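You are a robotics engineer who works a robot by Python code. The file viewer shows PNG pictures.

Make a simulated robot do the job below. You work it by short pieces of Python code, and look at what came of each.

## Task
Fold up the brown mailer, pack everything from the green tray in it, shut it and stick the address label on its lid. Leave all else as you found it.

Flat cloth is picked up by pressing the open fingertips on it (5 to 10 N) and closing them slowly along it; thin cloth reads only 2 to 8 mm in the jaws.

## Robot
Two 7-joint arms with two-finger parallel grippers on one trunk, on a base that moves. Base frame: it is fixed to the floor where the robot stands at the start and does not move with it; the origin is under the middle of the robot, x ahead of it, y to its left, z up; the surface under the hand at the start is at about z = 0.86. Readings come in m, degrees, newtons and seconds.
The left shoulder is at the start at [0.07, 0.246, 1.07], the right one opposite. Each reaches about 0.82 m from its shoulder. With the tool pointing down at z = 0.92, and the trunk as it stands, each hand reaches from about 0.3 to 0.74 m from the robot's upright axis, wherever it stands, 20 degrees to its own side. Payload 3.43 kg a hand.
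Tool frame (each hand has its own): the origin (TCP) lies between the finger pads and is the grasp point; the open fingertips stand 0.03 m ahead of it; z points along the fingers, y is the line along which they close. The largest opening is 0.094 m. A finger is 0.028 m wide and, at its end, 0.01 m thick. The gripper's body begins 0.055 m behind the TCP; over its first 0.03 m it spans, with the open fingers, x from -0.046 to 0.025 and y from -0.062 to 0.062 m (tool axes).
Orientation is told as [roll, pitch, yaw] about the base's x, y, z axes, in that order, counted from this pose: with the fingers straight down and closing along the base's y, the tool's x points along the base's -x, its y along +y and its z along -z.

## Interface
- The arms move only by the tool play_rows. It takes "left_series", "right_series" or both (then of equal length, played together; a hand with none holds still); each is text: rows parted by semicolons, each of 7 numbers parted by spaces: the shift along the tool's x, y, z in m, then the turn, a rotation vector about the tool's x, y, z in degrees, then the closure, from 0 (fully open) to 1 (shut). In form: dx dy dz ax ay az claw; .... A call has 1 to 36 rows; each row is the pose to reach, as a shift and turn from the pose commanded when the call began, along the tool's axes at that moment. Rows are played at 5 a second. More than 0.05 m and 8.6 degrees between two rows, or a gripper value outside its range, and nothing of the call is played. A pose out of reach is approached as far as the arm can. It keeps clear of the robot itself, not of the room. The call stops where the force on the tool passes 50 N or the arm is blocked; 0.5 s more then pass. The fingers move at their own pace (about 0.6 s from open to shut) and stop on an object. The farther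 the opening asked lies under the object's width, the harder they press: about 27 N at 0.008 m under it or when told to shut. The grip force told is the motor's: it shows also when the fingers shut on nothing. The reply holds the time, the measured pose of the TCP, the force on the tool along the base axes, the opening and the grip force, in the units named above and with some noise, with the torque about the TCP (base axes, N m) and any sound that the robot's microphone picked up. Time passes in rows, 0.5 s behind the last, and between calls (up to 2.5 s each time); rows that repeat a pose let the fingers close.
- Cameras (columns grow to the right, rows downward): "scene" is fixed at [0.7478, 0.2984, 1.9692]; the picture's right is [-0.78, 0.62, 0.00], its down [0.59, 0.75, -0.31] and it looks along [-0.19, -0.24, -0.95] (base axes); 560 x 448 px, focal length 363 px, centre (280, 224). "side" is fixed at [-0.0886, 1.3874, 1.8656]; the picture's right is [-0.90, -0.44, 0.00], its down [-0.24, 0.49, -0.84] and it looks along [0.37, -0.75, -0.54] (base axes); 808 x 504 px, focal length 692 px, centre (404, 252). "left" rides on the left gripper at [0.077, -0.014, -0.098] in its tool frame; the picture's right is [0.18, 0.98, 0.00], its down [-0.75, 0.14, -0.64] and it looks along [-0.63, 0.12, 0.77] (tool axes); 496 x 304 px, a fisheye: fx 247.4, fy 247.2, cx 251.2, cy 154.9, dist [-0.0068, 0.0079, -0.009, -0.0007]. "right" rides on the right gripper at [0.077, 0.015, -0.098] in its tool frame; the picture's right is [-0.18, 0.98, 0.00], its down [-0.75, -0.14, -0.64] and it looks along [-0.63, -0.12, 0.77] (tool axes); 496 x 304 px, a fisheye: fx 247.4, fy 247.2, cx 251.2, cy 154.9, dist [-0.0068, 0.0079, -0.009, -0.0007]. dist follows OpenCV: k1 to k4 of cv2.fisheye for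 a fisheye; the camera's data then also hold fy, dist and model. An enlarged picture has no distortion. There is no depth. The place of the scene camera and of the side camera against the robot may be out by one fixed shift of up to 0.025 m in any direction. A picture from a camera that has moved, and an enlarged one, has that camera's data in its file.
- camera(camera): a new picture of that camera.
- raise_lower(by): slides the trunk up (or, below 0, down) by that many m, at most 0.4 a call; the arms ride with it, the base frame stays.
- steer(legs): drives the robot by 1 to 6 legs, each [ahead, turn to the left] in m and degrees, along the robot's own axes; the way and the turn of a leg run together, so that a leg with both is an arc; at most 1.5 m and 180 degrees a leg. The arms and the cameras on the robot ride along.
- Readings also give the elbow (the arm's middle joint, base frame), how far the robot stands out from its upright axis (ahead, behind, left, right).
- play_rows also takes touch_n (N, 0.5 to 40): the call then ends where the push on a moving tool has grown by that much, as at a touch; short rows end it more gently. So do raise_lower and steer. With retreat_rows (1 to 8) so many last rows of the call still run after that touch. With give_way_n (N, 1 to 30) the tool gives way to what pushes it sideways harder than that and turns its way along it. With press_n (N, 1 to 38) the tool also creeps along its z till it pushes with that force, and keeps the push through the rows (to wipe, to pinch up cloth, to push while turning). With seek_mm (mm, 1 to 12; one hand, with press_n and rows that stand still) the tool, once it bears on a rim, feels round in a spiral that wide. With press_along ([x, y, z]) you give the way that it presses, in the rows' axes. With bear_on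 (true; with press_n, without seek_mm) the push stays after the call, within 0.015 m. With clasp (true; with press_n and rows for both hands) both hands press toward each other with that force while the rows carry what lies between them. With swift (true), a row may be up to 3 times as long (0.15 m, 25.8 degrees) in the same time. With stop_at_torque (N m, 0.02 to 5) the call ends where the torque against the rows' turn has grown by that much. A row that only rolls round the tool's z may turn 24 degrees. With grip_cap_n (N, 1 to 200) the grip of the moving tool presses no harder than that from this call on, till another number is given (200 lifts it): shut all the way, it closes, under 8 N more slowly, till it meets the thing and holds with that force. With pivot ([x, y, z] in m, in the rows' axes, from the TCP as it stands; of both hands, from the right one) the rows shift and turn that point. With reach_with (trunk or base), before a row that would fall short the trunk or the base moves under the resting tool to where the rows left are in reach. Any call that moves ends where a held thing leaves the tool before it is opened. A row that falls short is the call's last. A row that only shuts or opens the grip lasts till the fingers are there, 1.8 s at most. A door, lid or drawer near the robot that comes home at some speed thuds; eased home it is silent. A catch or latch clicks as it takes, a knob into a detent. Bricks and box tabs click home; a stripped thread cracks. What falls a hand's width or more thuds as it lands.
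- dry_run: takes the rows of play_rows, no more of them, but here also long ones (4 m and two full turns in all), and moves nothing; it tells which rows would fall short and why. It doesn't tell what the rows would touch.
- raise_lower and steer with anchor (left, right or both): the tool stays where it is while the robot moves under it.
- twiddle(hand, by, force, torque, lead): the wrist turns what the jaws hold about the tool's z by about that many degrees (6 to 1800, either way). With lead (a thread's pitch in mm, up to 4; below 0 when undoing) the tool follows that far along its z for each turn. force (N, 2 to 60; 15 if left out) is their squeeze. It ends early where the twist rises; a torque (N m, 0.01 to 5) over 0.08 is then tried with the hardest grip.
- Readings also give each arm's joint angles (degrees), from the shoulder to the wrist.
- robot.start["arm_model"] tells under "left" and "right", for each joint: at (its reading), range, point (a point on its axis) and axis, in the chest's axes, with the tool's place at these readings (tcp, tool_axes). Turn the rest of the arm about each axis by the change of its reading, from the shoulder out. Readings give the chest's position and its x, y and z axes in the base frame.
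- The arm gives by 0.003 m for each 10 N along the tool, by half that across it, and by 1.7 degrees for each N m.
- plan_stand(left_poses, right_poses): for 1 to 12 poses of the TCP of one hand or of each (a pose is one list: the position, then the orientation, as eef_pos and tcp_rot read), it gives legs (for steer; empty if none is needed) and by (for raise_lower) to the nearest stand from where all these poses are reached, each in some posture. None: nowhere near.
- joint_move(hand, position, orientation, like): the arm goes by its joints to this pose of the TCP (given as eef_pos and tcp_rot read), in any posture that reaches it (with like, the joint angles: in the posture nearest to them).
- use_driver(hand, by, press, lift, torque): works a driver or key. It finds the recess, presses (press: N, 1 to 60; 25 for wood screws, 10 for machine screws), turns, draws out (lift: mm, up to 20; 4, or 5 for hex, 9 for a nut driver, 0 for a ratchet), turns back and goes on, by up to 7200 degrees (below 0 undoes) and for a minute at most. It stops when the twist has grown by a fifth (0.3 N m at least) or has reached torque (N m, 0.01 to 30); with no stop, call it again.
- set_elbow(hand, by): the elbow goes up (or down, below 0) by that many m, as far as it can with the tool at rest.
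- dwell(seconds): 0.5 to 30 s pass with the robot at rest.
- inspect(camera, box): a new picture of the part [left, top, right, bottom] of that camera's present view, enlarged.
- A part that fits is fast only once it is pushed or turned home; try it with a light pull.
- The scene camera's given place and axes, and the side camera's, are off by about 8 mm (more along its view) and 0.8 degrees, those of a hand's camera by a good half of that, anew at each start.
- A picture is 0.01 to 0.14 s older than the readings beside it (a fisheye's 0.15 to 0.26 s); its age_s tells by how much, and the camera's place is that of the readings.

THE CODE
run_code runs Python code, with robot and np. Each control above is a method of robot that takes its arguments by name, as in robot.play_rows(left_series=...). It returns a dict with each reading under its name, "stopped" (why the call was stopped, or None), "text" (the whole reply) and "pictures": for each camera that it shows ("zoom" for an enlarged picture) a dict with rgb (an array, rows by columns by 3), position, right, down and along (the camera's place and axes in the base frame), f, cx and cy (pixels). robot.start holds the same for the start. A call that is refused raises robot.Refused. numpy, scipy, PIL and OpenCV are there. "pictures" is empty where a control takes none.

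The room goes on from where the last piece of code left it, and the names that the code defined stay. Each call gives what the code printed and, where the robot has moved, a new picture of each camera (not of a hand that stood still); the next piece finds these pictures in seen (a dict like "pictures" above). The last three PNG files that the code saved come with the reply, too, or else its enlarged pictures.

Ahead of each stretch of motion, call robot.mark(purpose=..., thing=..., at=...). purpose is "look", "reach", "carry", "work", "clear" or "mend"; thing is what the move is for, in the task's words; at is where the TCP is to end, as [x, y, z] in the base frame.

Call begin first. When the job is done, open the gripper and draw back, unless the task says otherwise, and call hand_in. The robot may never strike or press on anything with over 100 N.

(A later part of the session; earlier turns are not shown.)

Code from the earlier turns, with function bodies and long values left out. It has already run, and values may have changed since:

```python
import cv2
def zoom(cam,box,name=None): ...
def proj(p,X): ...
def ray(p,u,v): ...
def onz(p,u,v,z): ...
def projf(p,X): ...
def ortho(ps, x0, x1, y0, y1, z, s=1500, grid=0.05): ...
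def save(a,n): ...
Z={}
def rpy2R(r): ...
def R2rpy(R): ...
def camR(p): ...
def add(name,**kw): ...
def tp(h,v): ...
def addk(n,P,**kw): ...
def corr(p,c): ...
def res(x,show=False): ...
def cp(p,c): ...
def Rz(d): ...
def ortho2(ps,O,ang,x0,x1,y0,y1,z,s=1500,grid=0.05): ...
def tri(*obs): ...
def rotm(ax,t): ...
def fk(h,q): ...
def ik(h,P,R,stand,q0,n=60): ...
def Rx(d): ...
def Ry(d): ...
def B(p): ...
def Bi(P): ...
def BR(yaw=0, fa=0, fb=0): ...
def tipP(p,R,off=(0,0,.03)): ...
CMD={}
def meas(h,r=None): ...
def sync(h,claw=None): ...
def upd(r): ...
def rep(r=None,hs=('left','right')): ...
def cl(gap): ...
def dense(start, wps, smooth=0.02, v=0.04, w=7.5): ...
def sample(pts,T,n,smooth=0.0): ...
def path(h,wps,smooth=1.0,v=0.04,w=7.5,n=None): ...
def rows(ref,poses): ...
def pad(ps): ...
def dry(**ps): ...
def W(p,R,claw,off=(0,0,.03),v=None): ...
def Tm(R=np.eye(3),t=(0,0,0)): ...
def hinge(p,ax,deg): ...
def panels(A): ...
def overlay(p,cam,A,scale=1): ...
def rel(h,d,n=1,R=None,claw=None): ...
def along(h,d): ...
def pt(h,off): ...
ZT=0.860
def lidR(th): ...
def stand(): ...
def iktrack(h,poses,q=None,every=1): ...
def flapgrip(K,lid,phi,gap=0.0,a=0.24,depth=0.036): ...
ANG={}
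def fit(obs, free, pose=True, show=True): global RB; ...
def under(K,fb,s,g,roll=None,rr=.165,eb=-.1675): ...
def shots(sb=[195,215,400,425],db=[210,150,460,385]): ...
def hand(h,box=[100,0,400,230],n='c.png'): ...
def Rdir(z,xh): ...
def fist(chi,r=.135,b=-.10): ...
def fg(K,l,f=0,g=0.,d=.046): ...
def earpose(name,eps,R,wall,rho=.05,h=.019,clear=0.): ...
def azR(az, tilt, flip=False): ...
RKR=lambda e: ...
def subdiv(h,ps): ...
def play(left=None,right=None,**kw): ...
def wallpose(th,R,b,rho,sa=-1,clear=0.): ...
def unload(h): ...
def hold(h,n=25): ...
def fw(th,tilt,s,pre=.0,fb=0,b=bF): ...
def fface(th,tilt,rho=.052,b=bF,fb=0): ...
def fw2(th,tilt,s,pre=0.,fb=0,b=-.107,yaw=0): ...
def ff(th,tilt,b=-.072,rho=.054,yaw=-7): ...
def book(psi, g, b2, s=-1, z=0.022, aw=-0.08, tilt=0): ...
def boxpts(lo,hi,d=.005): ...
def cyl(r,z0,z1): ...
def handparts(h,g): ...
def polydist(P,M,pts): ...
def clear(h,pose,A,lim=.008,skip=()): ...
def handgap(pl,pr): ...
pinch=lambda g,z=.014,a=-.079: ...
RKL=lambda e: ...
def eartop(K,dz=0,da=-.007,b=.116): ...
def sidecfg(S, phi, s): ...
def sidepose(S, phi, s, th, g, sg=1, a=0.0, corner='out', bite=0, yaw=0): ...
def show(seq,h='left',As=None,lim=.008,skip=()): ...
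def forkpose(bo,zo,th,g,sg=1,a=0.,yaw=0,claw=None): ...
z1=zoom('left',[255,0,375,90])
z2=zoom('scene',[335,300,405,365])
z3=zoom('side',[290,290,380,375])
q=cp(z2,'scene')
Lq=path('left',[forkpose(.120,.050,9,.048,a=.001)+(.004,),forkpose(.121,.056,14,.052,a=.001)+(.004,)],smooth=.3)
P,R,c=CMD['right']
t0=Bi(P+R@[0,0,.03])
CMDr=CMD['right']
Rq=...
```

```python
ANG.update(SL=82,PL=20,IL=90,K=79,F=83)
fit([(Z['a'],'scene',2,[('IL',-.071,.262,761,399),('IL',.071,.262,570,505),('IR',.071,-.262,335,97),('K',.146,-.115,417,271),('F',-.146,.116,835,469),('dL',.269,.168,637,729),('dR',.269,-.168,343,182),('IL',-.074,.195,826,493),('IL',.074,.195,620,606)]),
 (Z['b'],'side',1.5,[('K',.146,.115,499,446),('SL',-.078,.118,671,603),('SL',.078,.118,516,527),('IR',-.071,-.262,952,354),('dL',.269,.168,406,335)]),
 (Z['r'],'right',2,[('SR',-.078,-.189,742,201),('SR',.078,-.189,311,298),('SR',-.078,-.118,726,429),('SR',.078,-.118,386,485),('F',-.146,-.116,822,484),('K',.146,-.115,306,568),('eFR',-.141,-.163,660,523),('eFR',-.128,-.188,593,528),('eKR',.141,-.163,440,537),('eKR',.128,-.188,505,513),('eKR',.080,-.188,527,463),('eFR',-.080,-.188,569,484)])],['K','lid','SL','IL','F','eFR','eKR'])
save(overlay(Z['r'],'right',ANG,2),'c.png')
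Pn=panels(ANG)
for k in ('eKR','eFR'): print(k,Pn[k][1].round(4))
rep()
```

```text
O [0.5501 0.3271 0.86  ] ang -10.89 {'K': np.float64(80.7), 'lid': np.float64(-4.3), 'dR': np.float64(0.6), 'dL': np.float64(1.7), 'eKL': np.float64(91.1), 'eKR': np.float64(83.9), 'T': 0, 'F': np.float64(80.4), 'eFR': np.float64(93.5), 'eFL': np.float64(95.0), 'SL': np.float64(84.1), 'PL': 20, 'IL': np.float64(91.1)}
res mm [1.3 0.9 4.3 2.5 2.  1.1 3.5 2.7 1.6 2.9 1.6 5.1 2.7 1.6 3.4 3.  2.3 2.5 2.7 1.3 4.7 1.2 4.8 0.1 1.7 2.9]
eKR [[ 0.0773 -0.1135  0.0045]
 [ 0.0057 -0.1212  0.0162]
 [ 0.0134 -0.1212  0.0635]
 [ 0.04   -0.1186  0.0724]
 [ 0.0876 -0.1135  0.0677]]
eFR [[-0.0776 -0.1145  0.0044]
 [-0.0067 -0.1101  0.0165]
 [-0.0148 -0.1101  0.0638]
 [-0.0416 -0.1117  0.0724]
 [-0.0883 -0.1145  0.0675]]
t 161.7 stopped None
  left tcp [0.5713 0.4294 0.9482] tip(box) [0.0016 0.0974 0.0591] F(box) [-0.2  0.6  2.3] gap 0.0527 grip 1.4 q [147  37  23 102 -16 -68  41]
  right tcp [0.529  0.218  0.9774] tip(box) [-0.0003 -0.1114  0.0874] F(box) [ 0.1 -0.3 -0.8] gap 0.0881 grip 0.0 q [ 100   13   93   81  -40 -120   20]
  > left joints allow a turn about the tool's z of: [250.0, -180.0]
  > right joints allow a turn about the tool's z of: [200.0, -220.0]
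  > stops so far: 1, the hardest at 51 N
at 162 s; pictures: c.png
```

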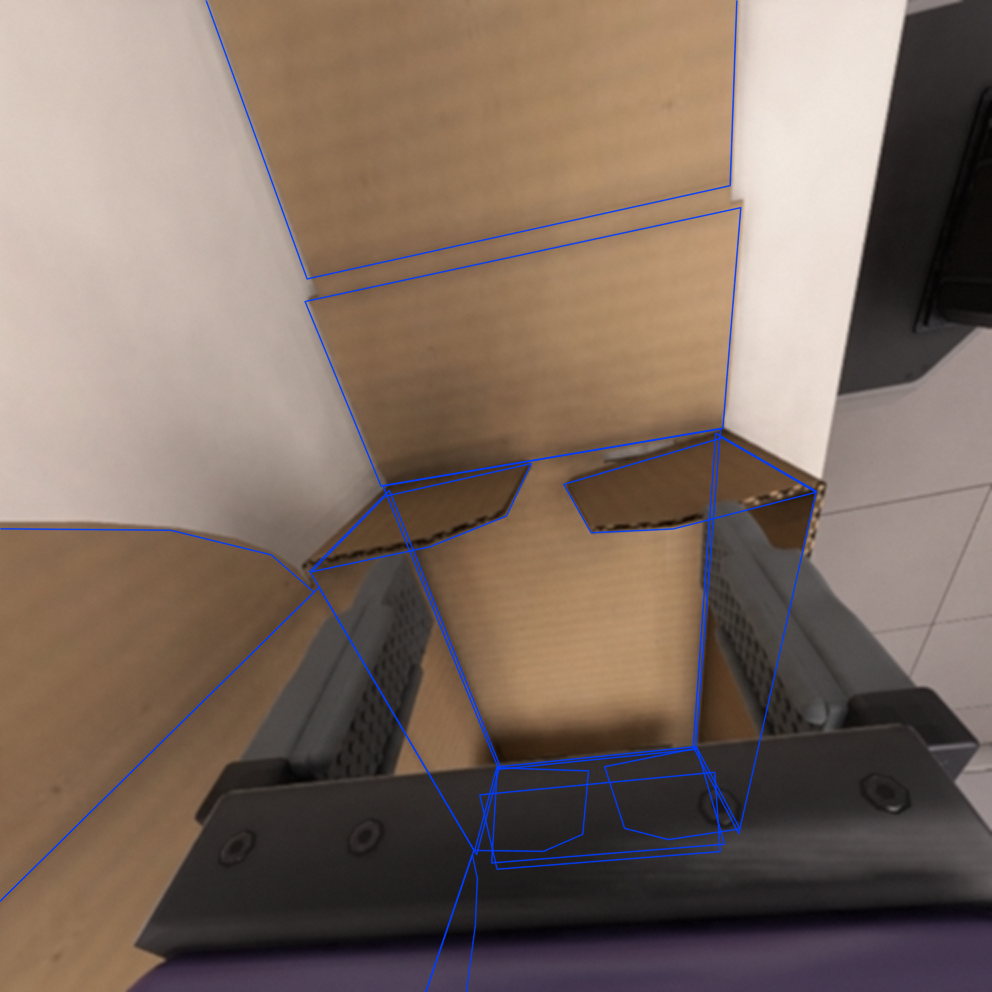

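```python
seq=[W((0,-.1145,z),BR(90),cl(g)) for z,g in [(.079,.088),(.073,.088),(.0705,.088),(.069,.083),(.0675,.078),(.066,.073),(.0645,.068),(.063,.064),(.062,.064)]]
robot.mark(purpose='work',thing='right ears of the mailer',at=seq[-1][0].tolist())
r=play(right=seq,touch_n=25)
if not r['stopped']: r=hold('right',12)
rep(r,('left',))
shots([240,215,445,425],[200,160,460,420]); hand('right',[60,0,420,230])
```

```text
t 163.9 stopped None
  right tcp [0.5271 0.2124 0.957 ] tip(box) [-0.0009 -0.1168  0.067 ] F(box) [ 0.8 -1.3 13.8] gap 0.0628 grip 0.0 q [  97   14   93   83  -44 -118   20]
  > right joints allow a turn about the tool's z of: [200.0, -220.0]
  > stops so far: 1, the hardest at 51 N
t 164.7 stopped None
  right tcp [0.5271 0.2124 0.957 ] tip(box) [-0.0009 -0.1168  0.067 ] F(box) [ 0.  -0.7 14.4] gap 0.0628 grip 0.0 q [  97   14   93   83  -44 -118   20]
  > right joints allow a turn about the tool's z of: [200.0, -220.0]
  > stops so far: 1, the hardest at 51 N
t 164.7 stopped None
  left tcp [0.5706 0.4313 0.9472] tip(box) [0.0006 0.0992 0.058 ] F(box) [0.3 0.2 0.2] gap 0.0523 grip 0.6 q [148  37  23 102 -16 -69  41]
  > right joints allow a turn about the tool's z of: [200.0, -220.0]
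  > stops so far: 1, the hardest at 51 N
at 165 s; pictures: scene, right, side, a.png, b.png, c.png
```

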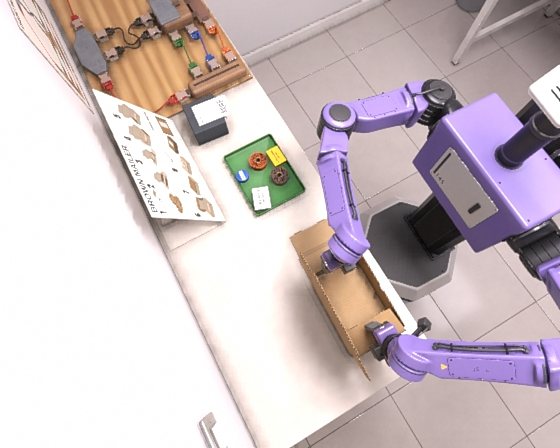

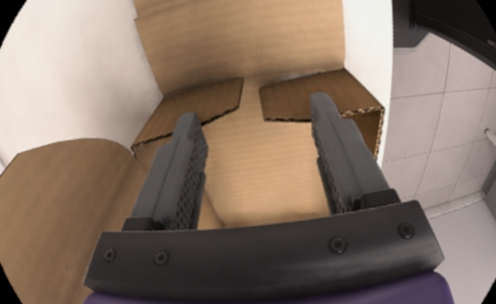

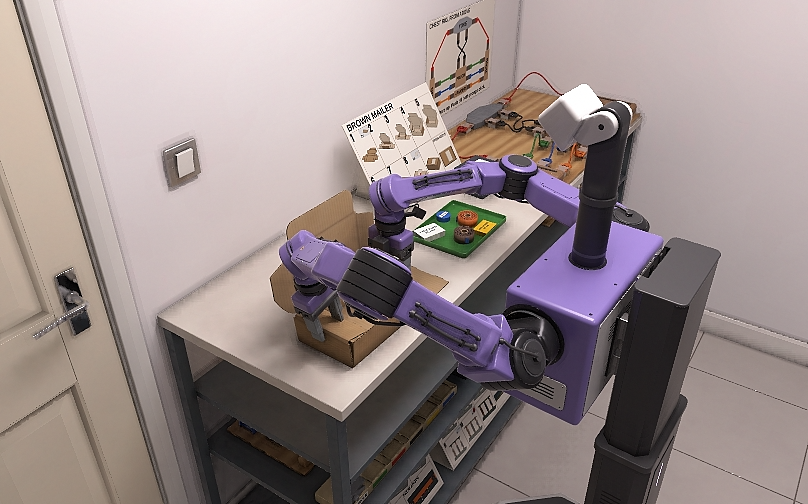

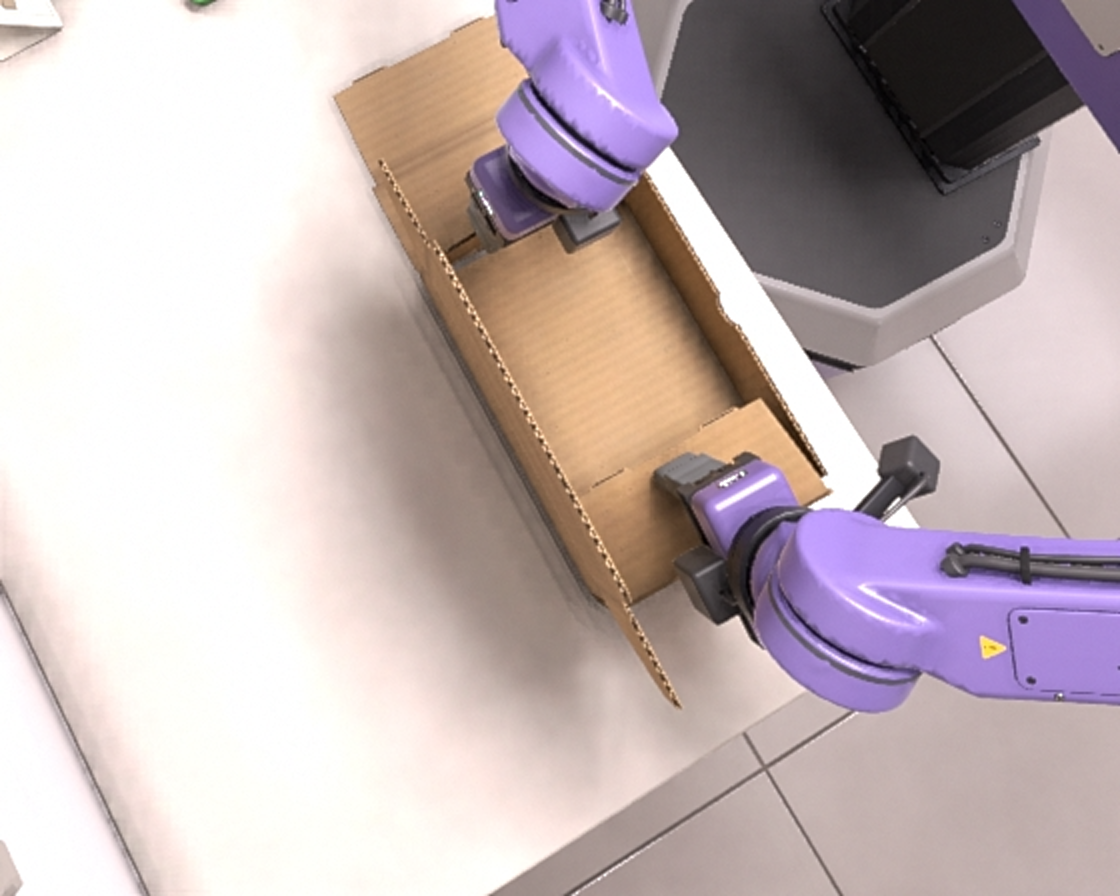

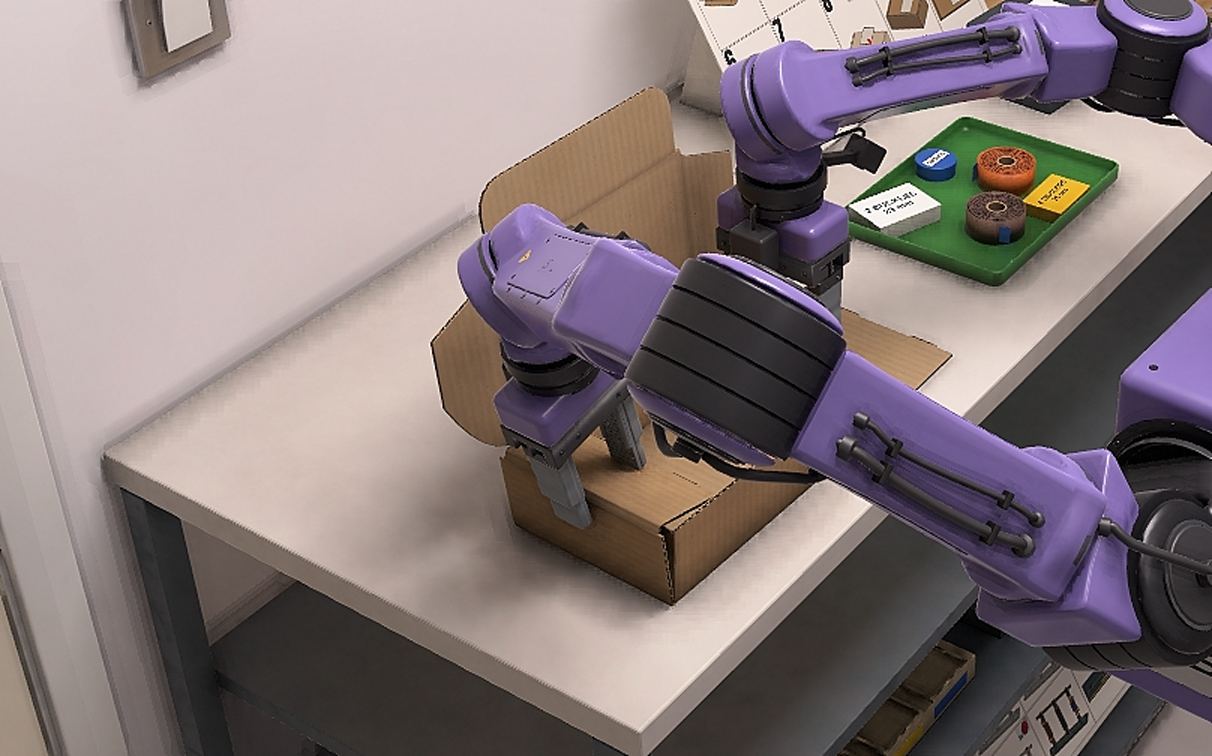

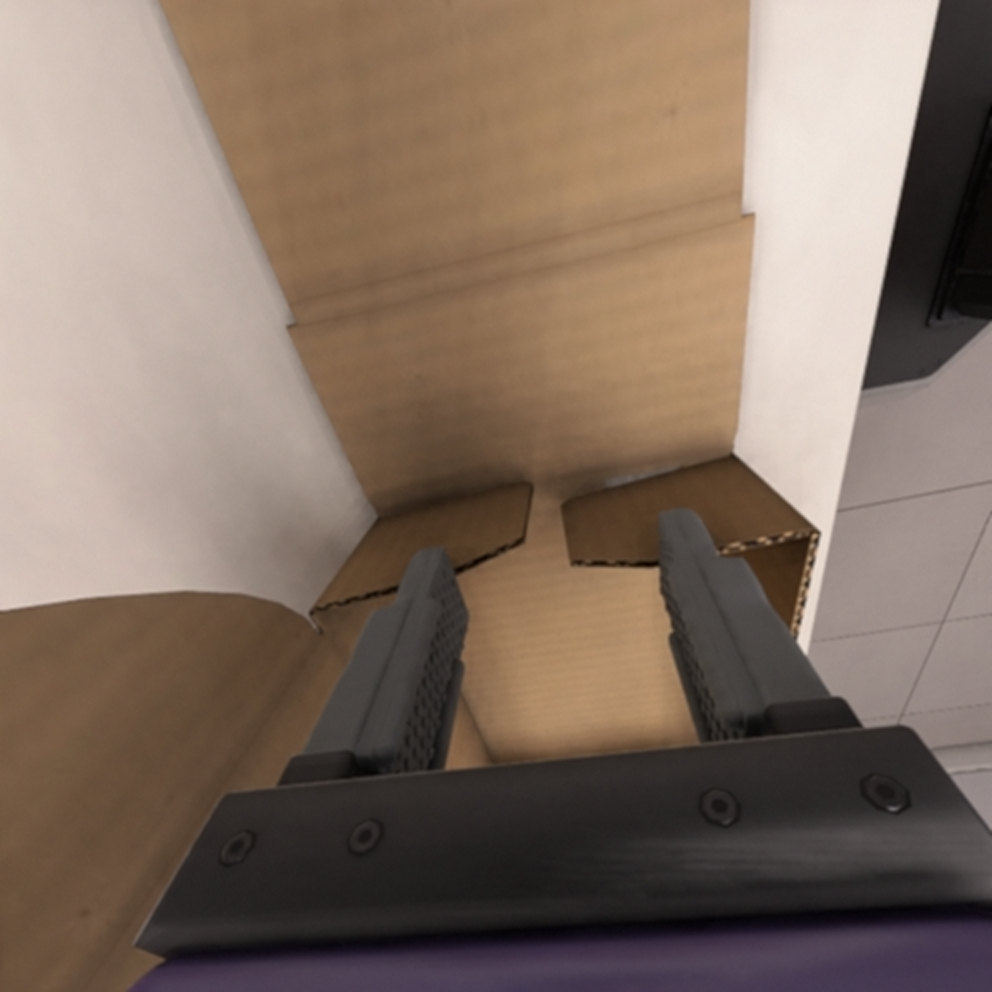

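```python
ANG.update(K=87,F=87)
fk_=[(.1215,.055,14,.052),(.1205,.050,14,.052),(.1205,.044,13,.052),(.1205,.038,12,.052),(.1205,.033,11,.048),(.1205,.029,9,.043),(.1205,.027,7,.038)]
seq=[forkpose(*x) for x in fk_]
robot.mark(purpose='work',thing='left inner wall of the mailer',at=seq[-1][0].tolist())
r=play(left=seq,touch_n=13); rep(r,('right',))
z3=zoom('side',[290,290,380,375]); save(cv2.resize(z3['rgb'],None,fx=2,fy=2,interpolation=cv2.INTER_CUBIC),'b.png'); hand('left',[60,0,420,230])
```

```text
t 166.8 stopped None
  left tcp [0.5709 0.4267 0.9161] tip(box) [0.0017 0.0981 0.0263] F(box) [0.7 0.6 2.4] gap 0.0377 grip 1.2 q [145  31  22 103 -20 -64  43]
  > left joints allow a turn about the tool's z of: [250.0, -180.0]
  > stops so far: 1, the hardest at 51 N
t 166.8 stopped None
  right tcp [0.5269 0.2122 0.9569] tip(box) [-0.0012 -0.1172  0.0669] F(box) [-0.2  0.4 12.3] gap 0.063 grip 0.0 q [  98   14   93   83  -43 -118   20]
  > left joints allow a turn about the tool's z of: [250.0, -180.0]
  > stops so far: 1, the hardest at 51 N
at 167 s; pictures: scene, left, side, b.png, c.png
```

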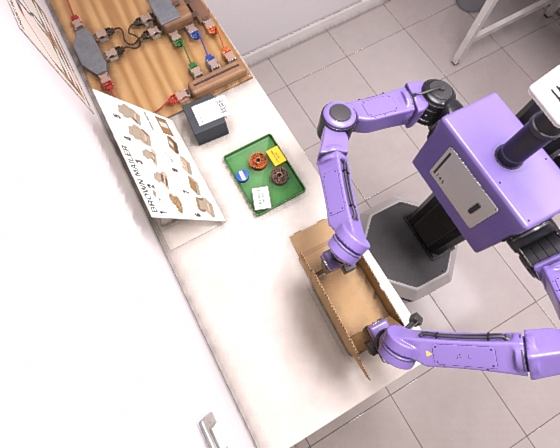

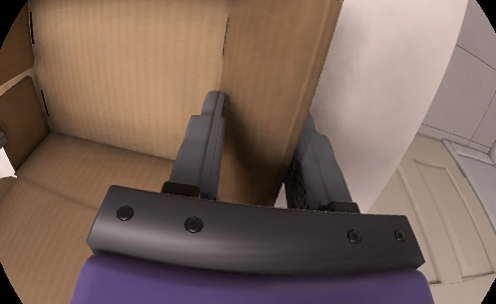

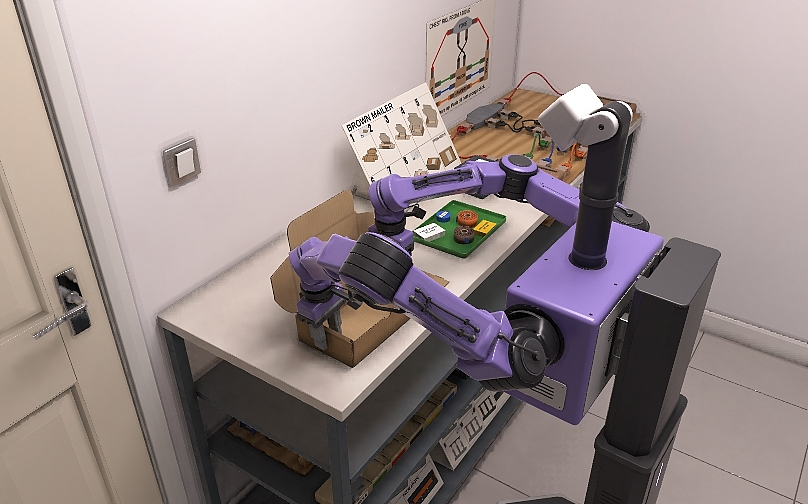

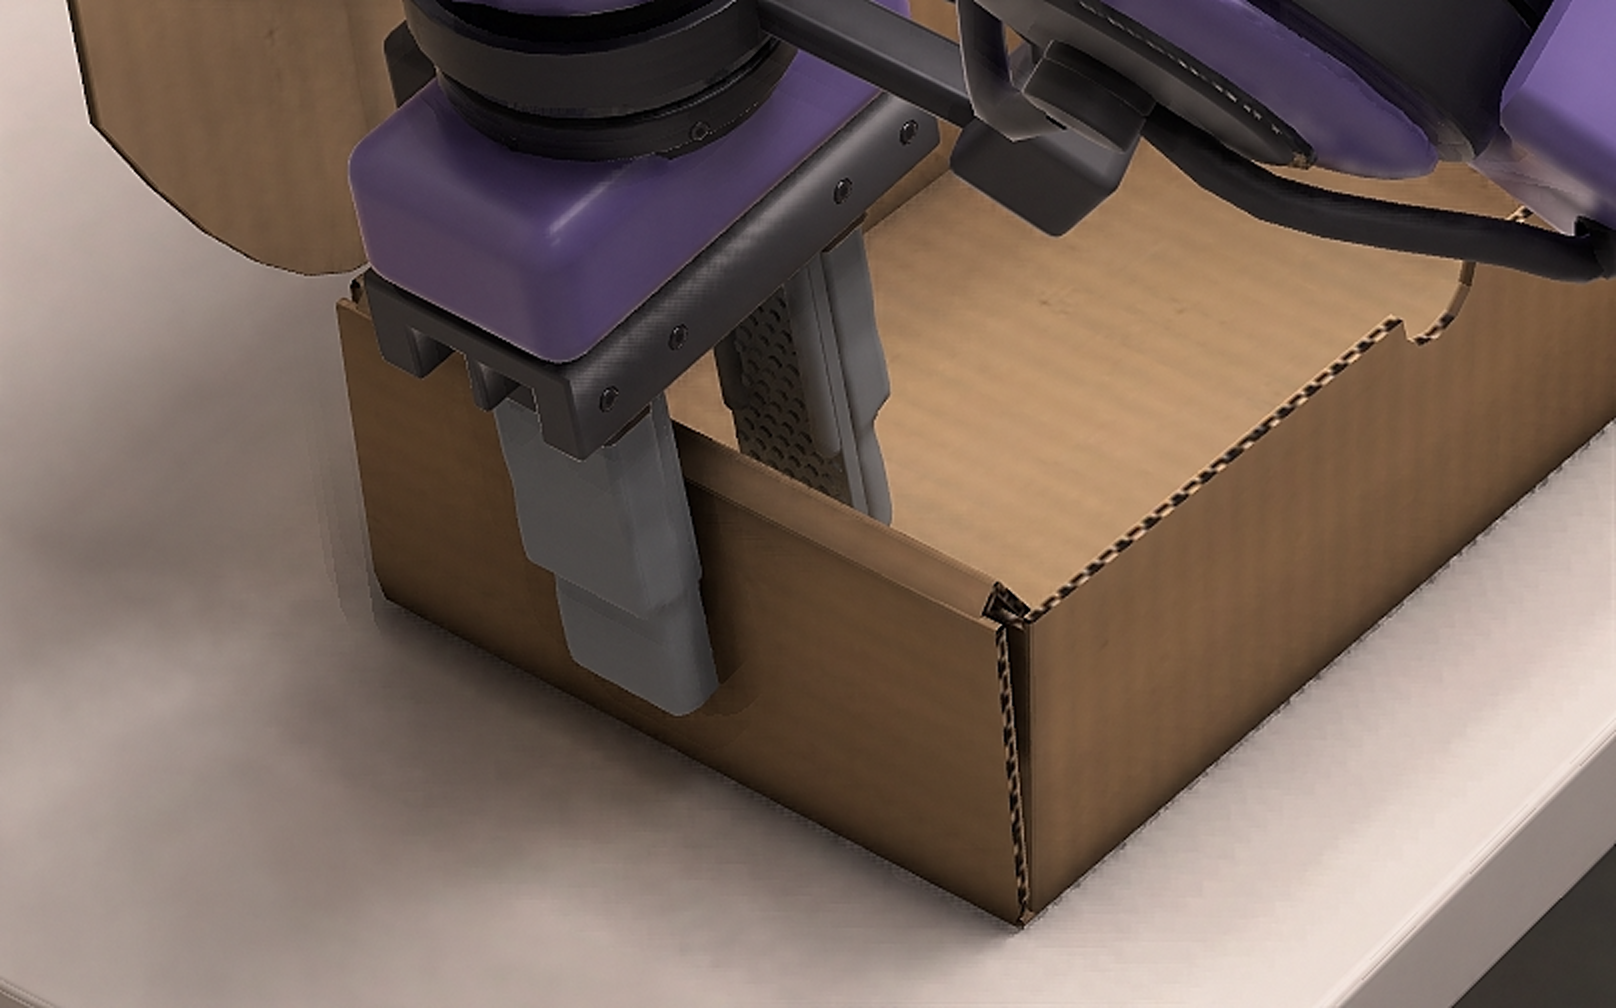

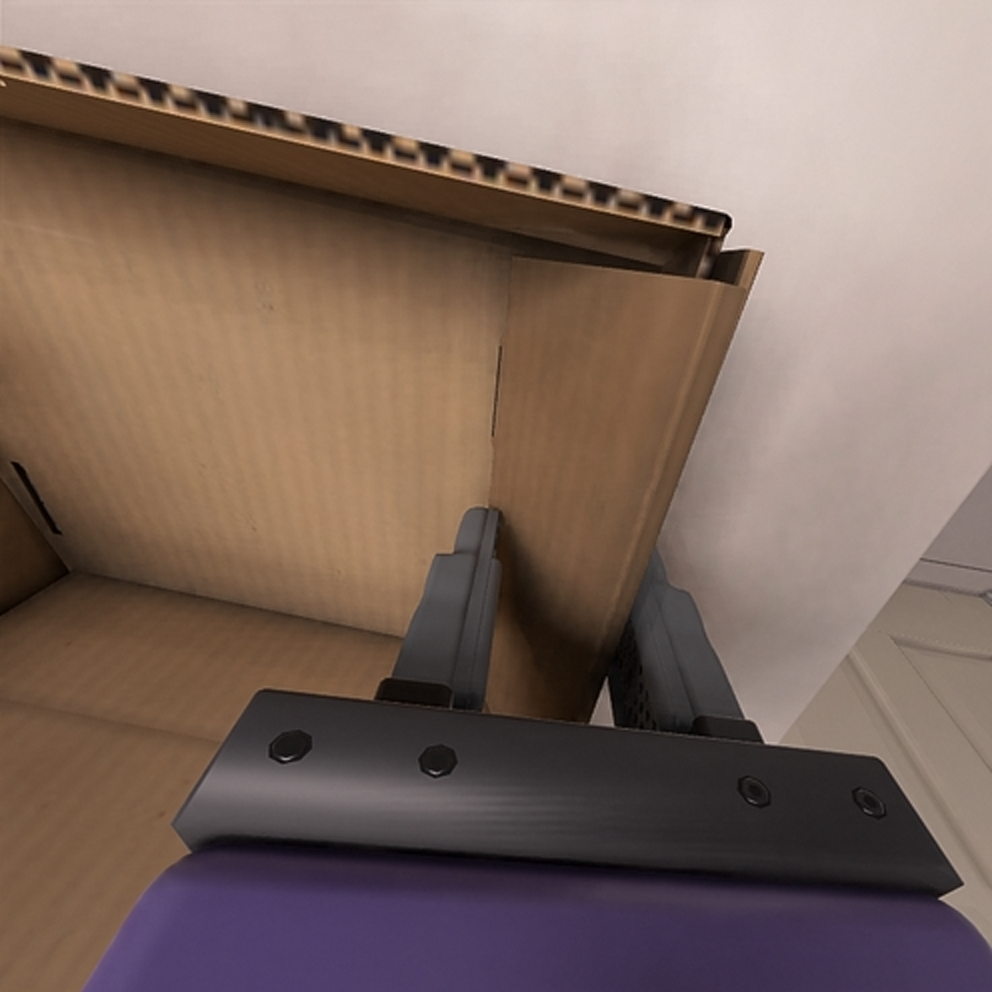

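```python
fk_=[(.1215,.027,5.5,.032),(.122,.027,4,.026),(.1225,.027,2.5,.020),(.1225,.027,1,.014)]
seq=[forkpose(*x) for x in fk_]+[forkpose(.1225,.027,0,.009)]+[forkpose(.1225,.027,0,.009,claw=1)]*3
r=play(left=seq,touch_n=20); rep(r,('right',))
z3=zoom('side',[290,290,380,375]); save(cv2.resize(z3['rgb'],None,fx=2,fy=2,interpolation=cv2.INTER_CUBIC),'b.png'); hand('left',[60,0,420,230])
```

```text
t 169.3 stopped None
  left tcp [0.572  0.4392 0.9134] tip(box) [0.0004 0.1144 0.0234] F(box) [ 1.  -5.6 -0.1] gap 0.0136 grip 16.1 q [145  27  20 103 -24 -65  47]
  > left joints allow a turn about the tool's z of: [250.0, -170.0]
  > stops so far: 1, the hardest at 51 N
t 169.3 stopped None
  right tcp [0.5262 0.2124 0.9572] tip(box) [-0.0019 -0.1171  0.0672] F(box) [-0.2  1.2 12.5] gap 0.0633 grip 0.0 q [  97   14   93   83  -44 -118   20]
  > left joints allow a turn about the tool's z of: [250.0, -170.0]
  > stops so far: 1, the hardest at 51 N
at 169 s; pictures: scene, left, side, b.png, c.png
```

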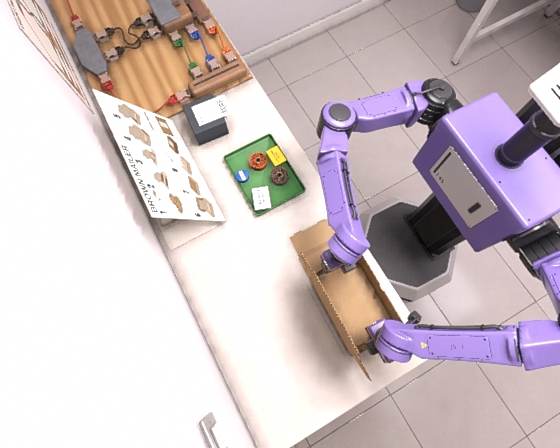

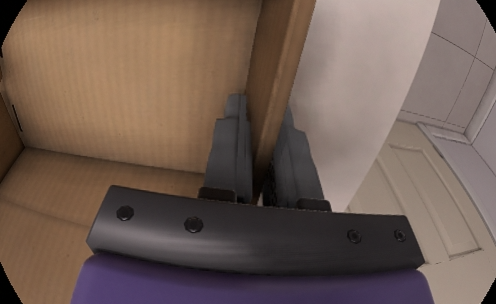

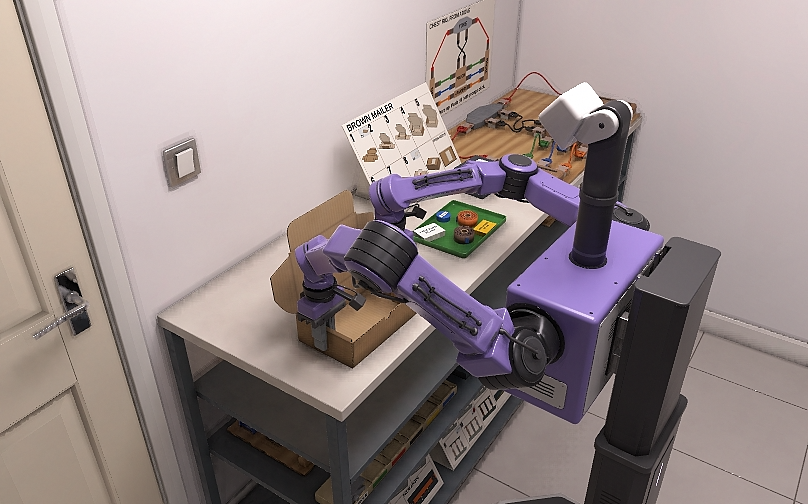

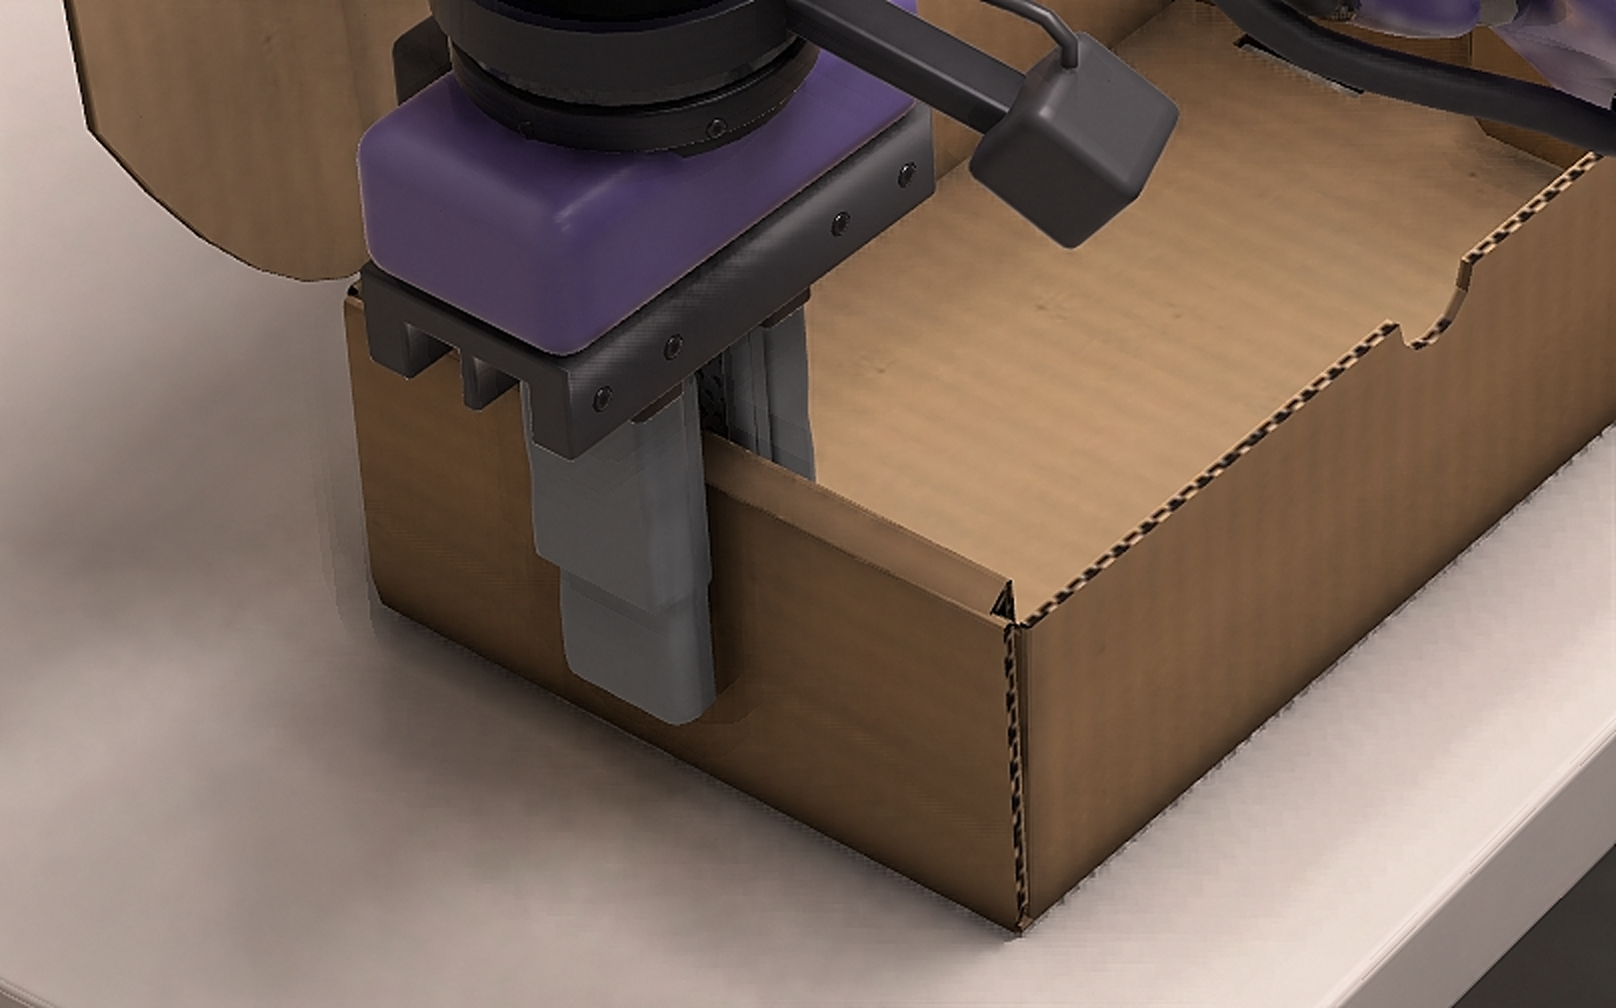

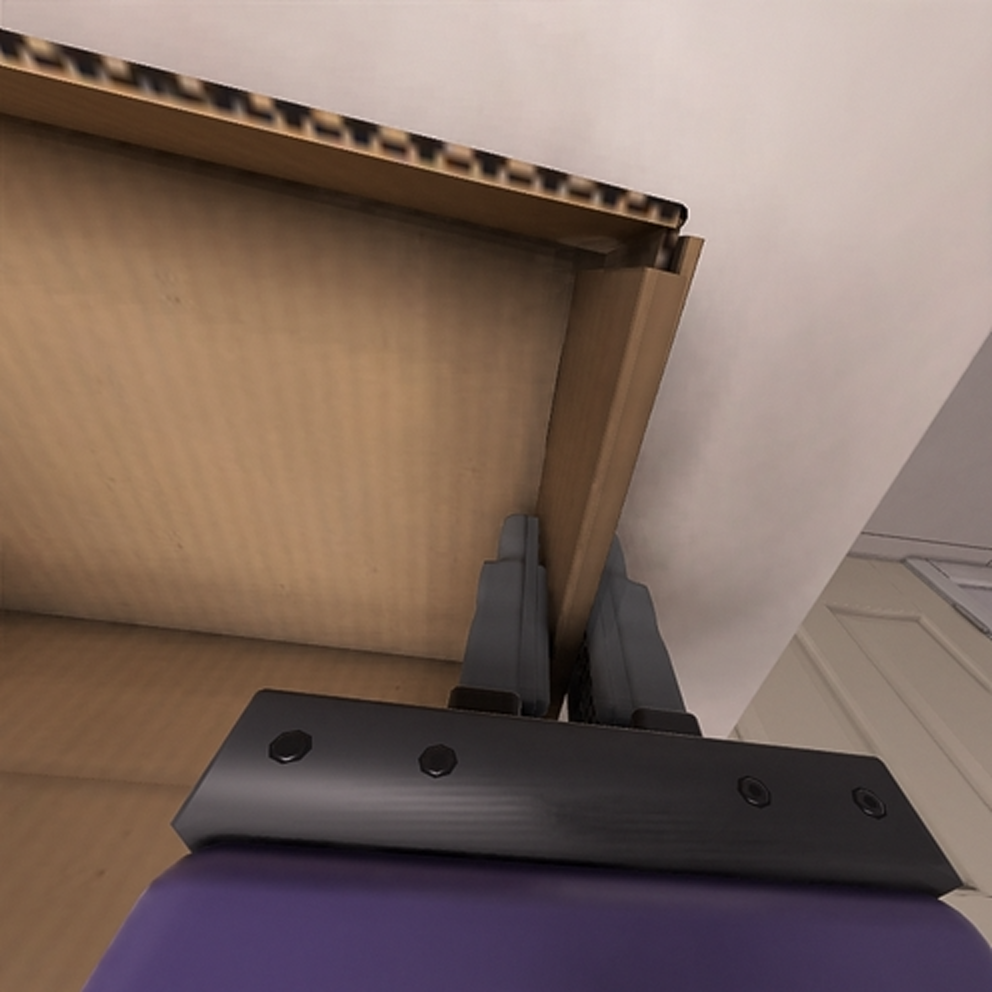

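```python
robot.mark(purpose='work',thing='left inner wall of the mailer',at=(CMD['left'][0]-[0,0,.006]).tolist())
r=play(left=rel('left',(0,-.002,-.004),6),press_n=34,press_along=along('left',(0,0,-1))); rep(r,('right',))
z3=zoom('side',[290,290,380,375]); save(cv2.resize(z3['rgb'],None,fx=2,fy=2,interpolation=cv2.INTER_CUBIC),'b.png'); hand('left',[60,0,420,230]); print(r['text'])
```

```text
t 170.7 stopped None
  left tcp [0.5721 0.4399 0.9124] tip(box) [0.0006 0.1151 0.0224] F(box) [-3.4  7.2 34.9] gap 0.0128 grip 27.7 q [145  26  20 103 -24 -64  47]
  > left joints allow a turn about the tool's z of: [250.0, -170.0]
  > stops so far: 1, the hardest at 51 N
t 170.7 stopped None
  right tcp [0.526  0.2108 0.958 ] tip(box) [-0.0017 -0.1187  0.068 ] F(box) [ 7.7  0.6 11.7] gap 0.0627 grip 0.1 q [  97   14   93   83  -44 -118   19]
  > left joints allow a turn about the tool's z of: [250.0, -170.0]
  > stops so far: 1, the hardest at 51 N
time: 170.7
left_eef_pos: [0.5721, 0.4399, 0.9124]
left_tcp_rot: [0.3, -0.5, -10.8]
left_ft_force: [-2.0, 7.7, 34.9]
left_wrist_torque: [-0.04, -0.03, 0.21]
left_finger_gap: 0.0128
left_grasp_force: 27.7
left_joint angles: [144.7, 26.3, 20.2, 103.0, -24.0, -64.5, 46.6]
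left_elbow: [0.3418, 0.6062, 1.2705]
right_eef_pos: [0.526, 0.2108, 0.958]
right_tcp_rot: [0.1, 0.0, 79.0]
right_ft_force: [7.7, -0.9, 11.7]
right_still pressing with: 12
right_wrist_torque: [0.07, 0.13, -0.06]
right_finger_gap: 0.0627
right_grasp_force: 0.1
right_joint angles: [97.1, 14.5, 92.9, 83.0, -44.0, -117.6, 19.3]
right_elbow: [0.3306, -0.0573, 1.1124]
left joints allow a turn about the tool's z of: [250.0, -170.0]
trunk travel left (down, up): [-0.652, 0.188]
robot x, y, heading: [0.0363, 0.2922, -10.4]
stands out: [0.561, 0.272, 0.438, 0.354]
chest position: [0.0294, 0.291, 1.0722]
chest axes: [[0.9839, -0.1786, 0.0041], [0.1786, 0.9839, 0.0007], [-0.0042, 0.0, 1.0]]
stops so far: 1, the hardest at 51 N
at 171 s; pictures: scene, side, b.png, c.png
```

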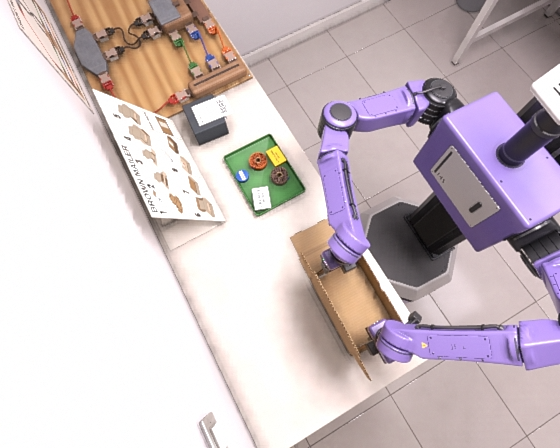

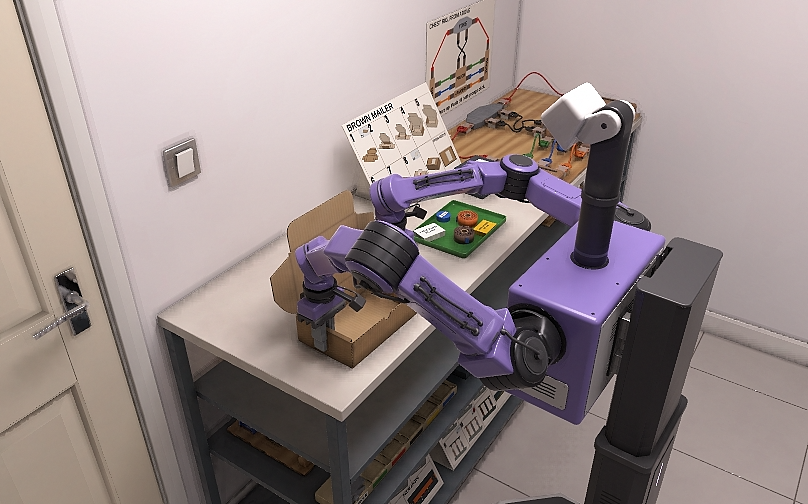

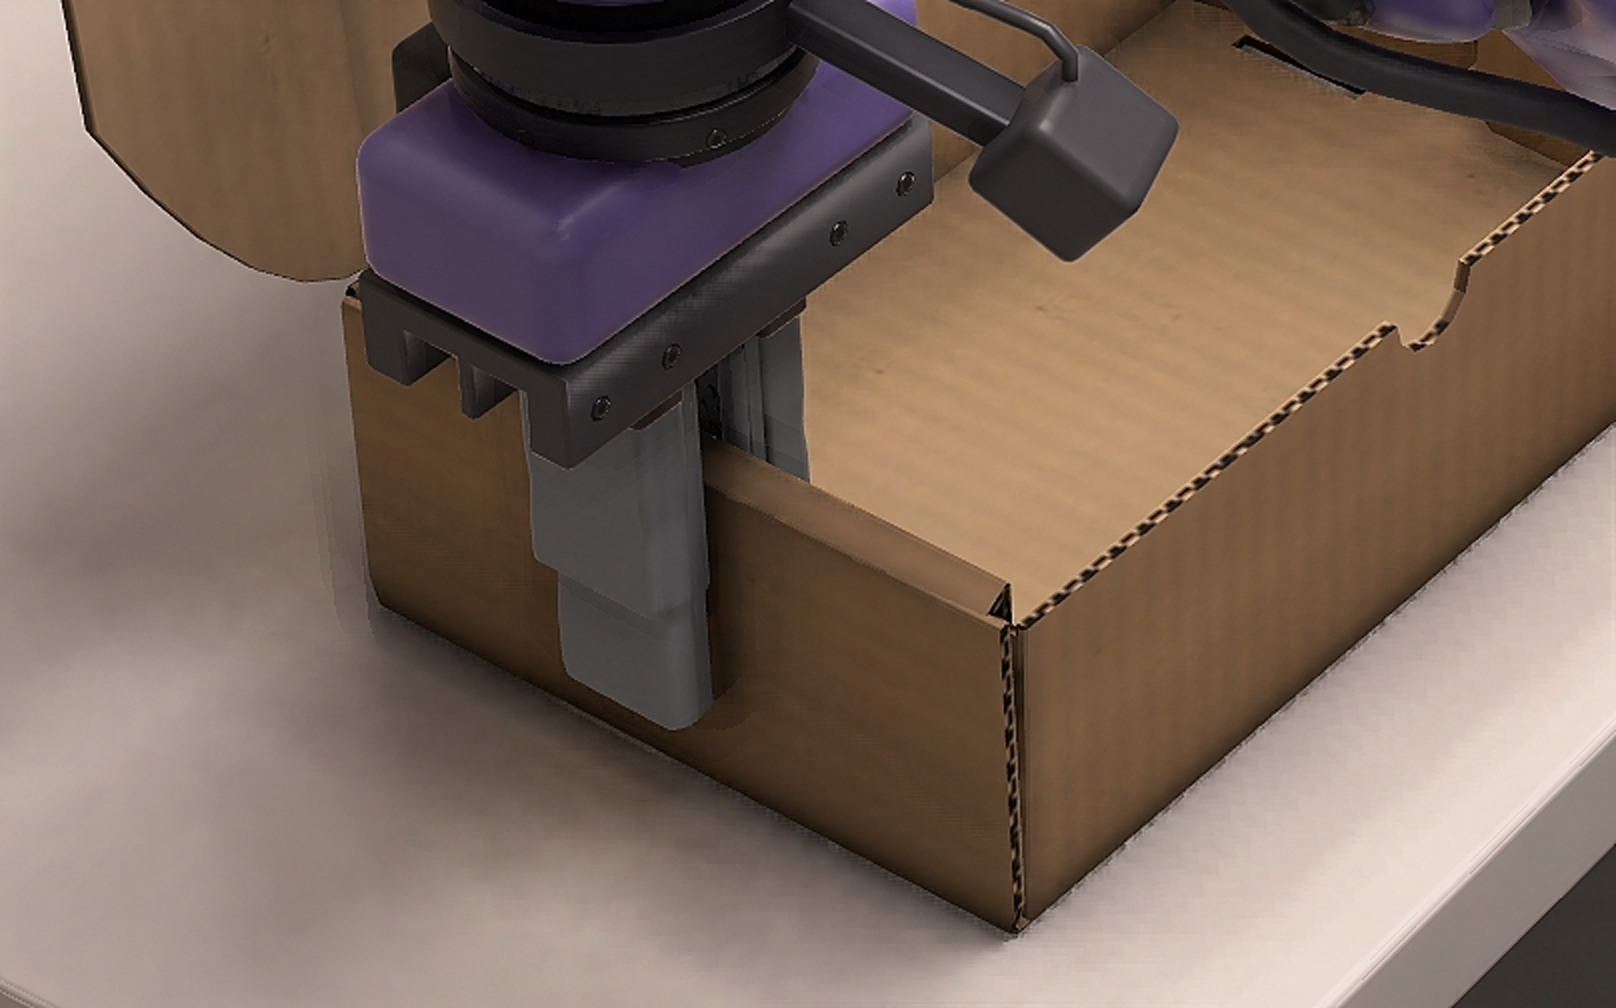

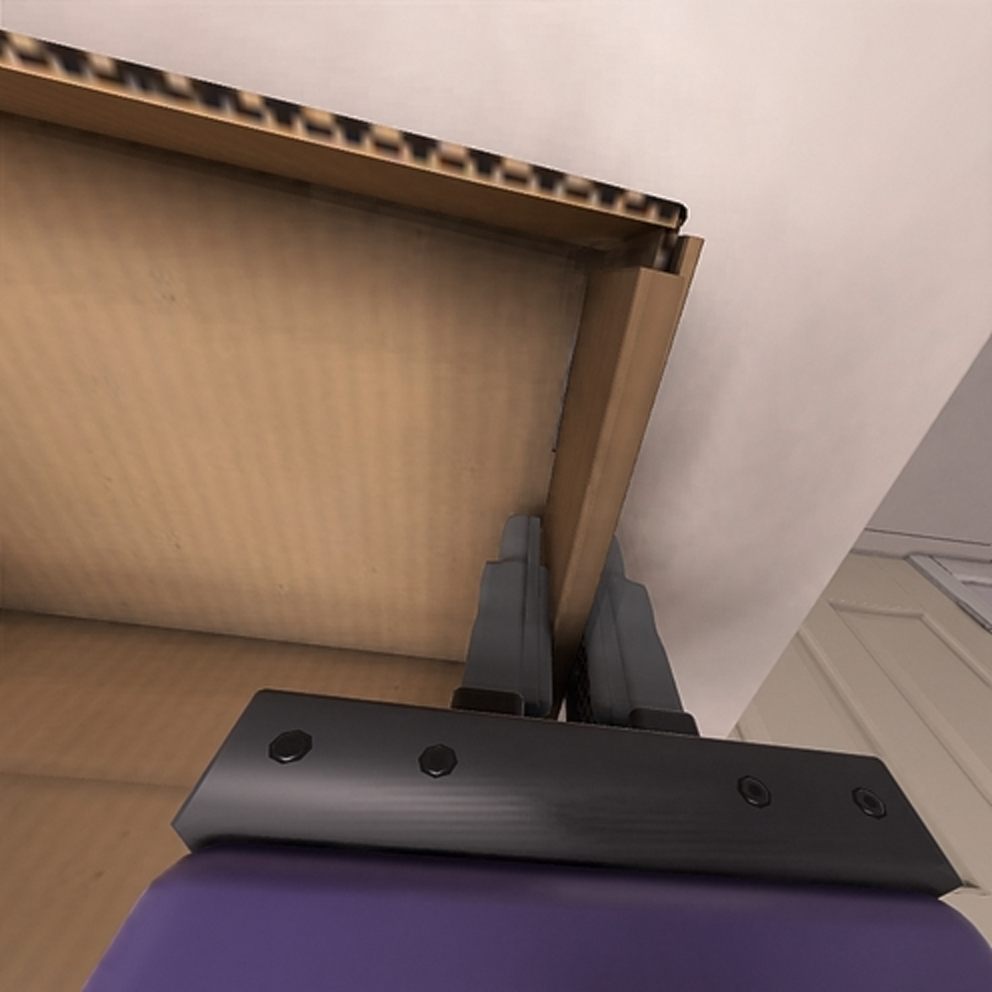

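```python
r=robot.camera(camera='left'); print([k for k in r.keys()]); 
if 'left_eef_pos' in r: upd(r); rep(r)
t0=Bi(meas('left')[0]+meas('left')[1]@[0,0,.03]); print(t0)
bL=.1165
wp=[W((.004,bL,.028),BR(0,14),1),W((.012,bL,.031),BR(0,27),1),W((.02,bL,.032),BR(0,37),1)]
seq=path('left',wp,smooth=.5,w=6.5)
ANG.update(SL=90,PL=55,IL=123)
show(seq,lim=.012); dry(left=seq)
print(Bi(seq[-1][0]+seq[-1][1]@[.025,0,-.055]))
```

```text
['stopped', 'text', 'taken', 'pictures']
[0.0006 0.1151 0.0224]
0 [0.0021 0.1157 0.0247] z [ 0.11  0.   -0.99] g0.000 tip+/eFL 4, tip+/eKL 0, tip+/SL 0, tip+/IL 2, tip-/eFL 0, tip-/eKL 0, tip-/SL 1, tip-/IL 0, fin+/eFL 4, fin+/eKL 0, fin+/SL 0, fin+/IL 1, fin-/eFL 0, fin-/eKL 0, fin-/SL 1, fin-/IL 0
1 [0.0038 0.1163 0.0273] z [ 0.22  0.   -0.98] g0.000 tip+/eFL 4, tip+/eKL 1, tip+/SL 0, tip+/IL 2, tip-/eFL 0, tip-/eKL 0, tip-/SL 0, tip-/IL 0, fin+/eFL 4, fin+/eKL 1, fin+/SL 0, fin+/IL 2, fin-/eFL 0, fin-/eKL 0, fin-/SL 0, fin-/IL 0
2 [0.007  0.1165 0.0289] z [ 0.32  0.   -0.95] g0.000 tip+/eFL 5, tip+/eKL 1, tip+/SL 0, tip+/IL 3, tip-/eFL 0, tip-/eKL 0, tip-/SL 0, tip-/IL 0, fin+/eFL 4, fin+/eKL 1, fin+/SL 0, fin+/IL 2, fin-/eFL 0, fin-/eKL 0, fin-/SL 0, fin-/IL 0
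3 [0.0107 0.1165 0.0304] z [ 0.42  0.   -0.91] g0.000 tip+/eFL 5, tip+/eKL 1, tip+/SL 0, tip+/IL 3, tip-/eFL 0, tip-/eKL 0, tip-/SL 0, tip-/IL 0, fin+/eFL 4, fin+/eKL 2, fin+/SL 0, fin+/IL 2, fin-/eFL 0, fin-/eKL 1, fin-/SL 0, fin-/IL 0
4 [0.0152 0.1165 0.0313] z [ 0.51 -0.   -0.86] g0.000 tip+/eFL 5, tip+/eKL 1, tip+/SL 0, tip+/IL 2, tip-/eFL 0, tip-/eKL 0, tip-/SL 0, tip-/IL 0, fin+/eFL 4, fin+/eKL 2, fin+/SL 0, fin+/IL 2, fin-/eFL 0, fin-/eKL 1, fin-/SL 0, fin-/IL 0
5 [0.02   0.1165 0.032 ] z [ 0.6  0.  -0.8] g0.000 tip+/eFL 5, tip+/eKL 1, tip+/SL 0, tip+/IL 2, tip-/eFL 1, tip-/eKL 0, tip-/SL 0, tip-/IL 0, fin+/eFL 4, fin+/eKL 1, fin+/SL 0, fin+/IL 2, fin-/eFL 0, fin-/eKL 0, fin-/SL 0, fin-/IL 0, body/IL 9
dry n 6 every row is in reach
[-0.0511  0.1165  0.0848]
at 171 s; pictures: scene, side
```

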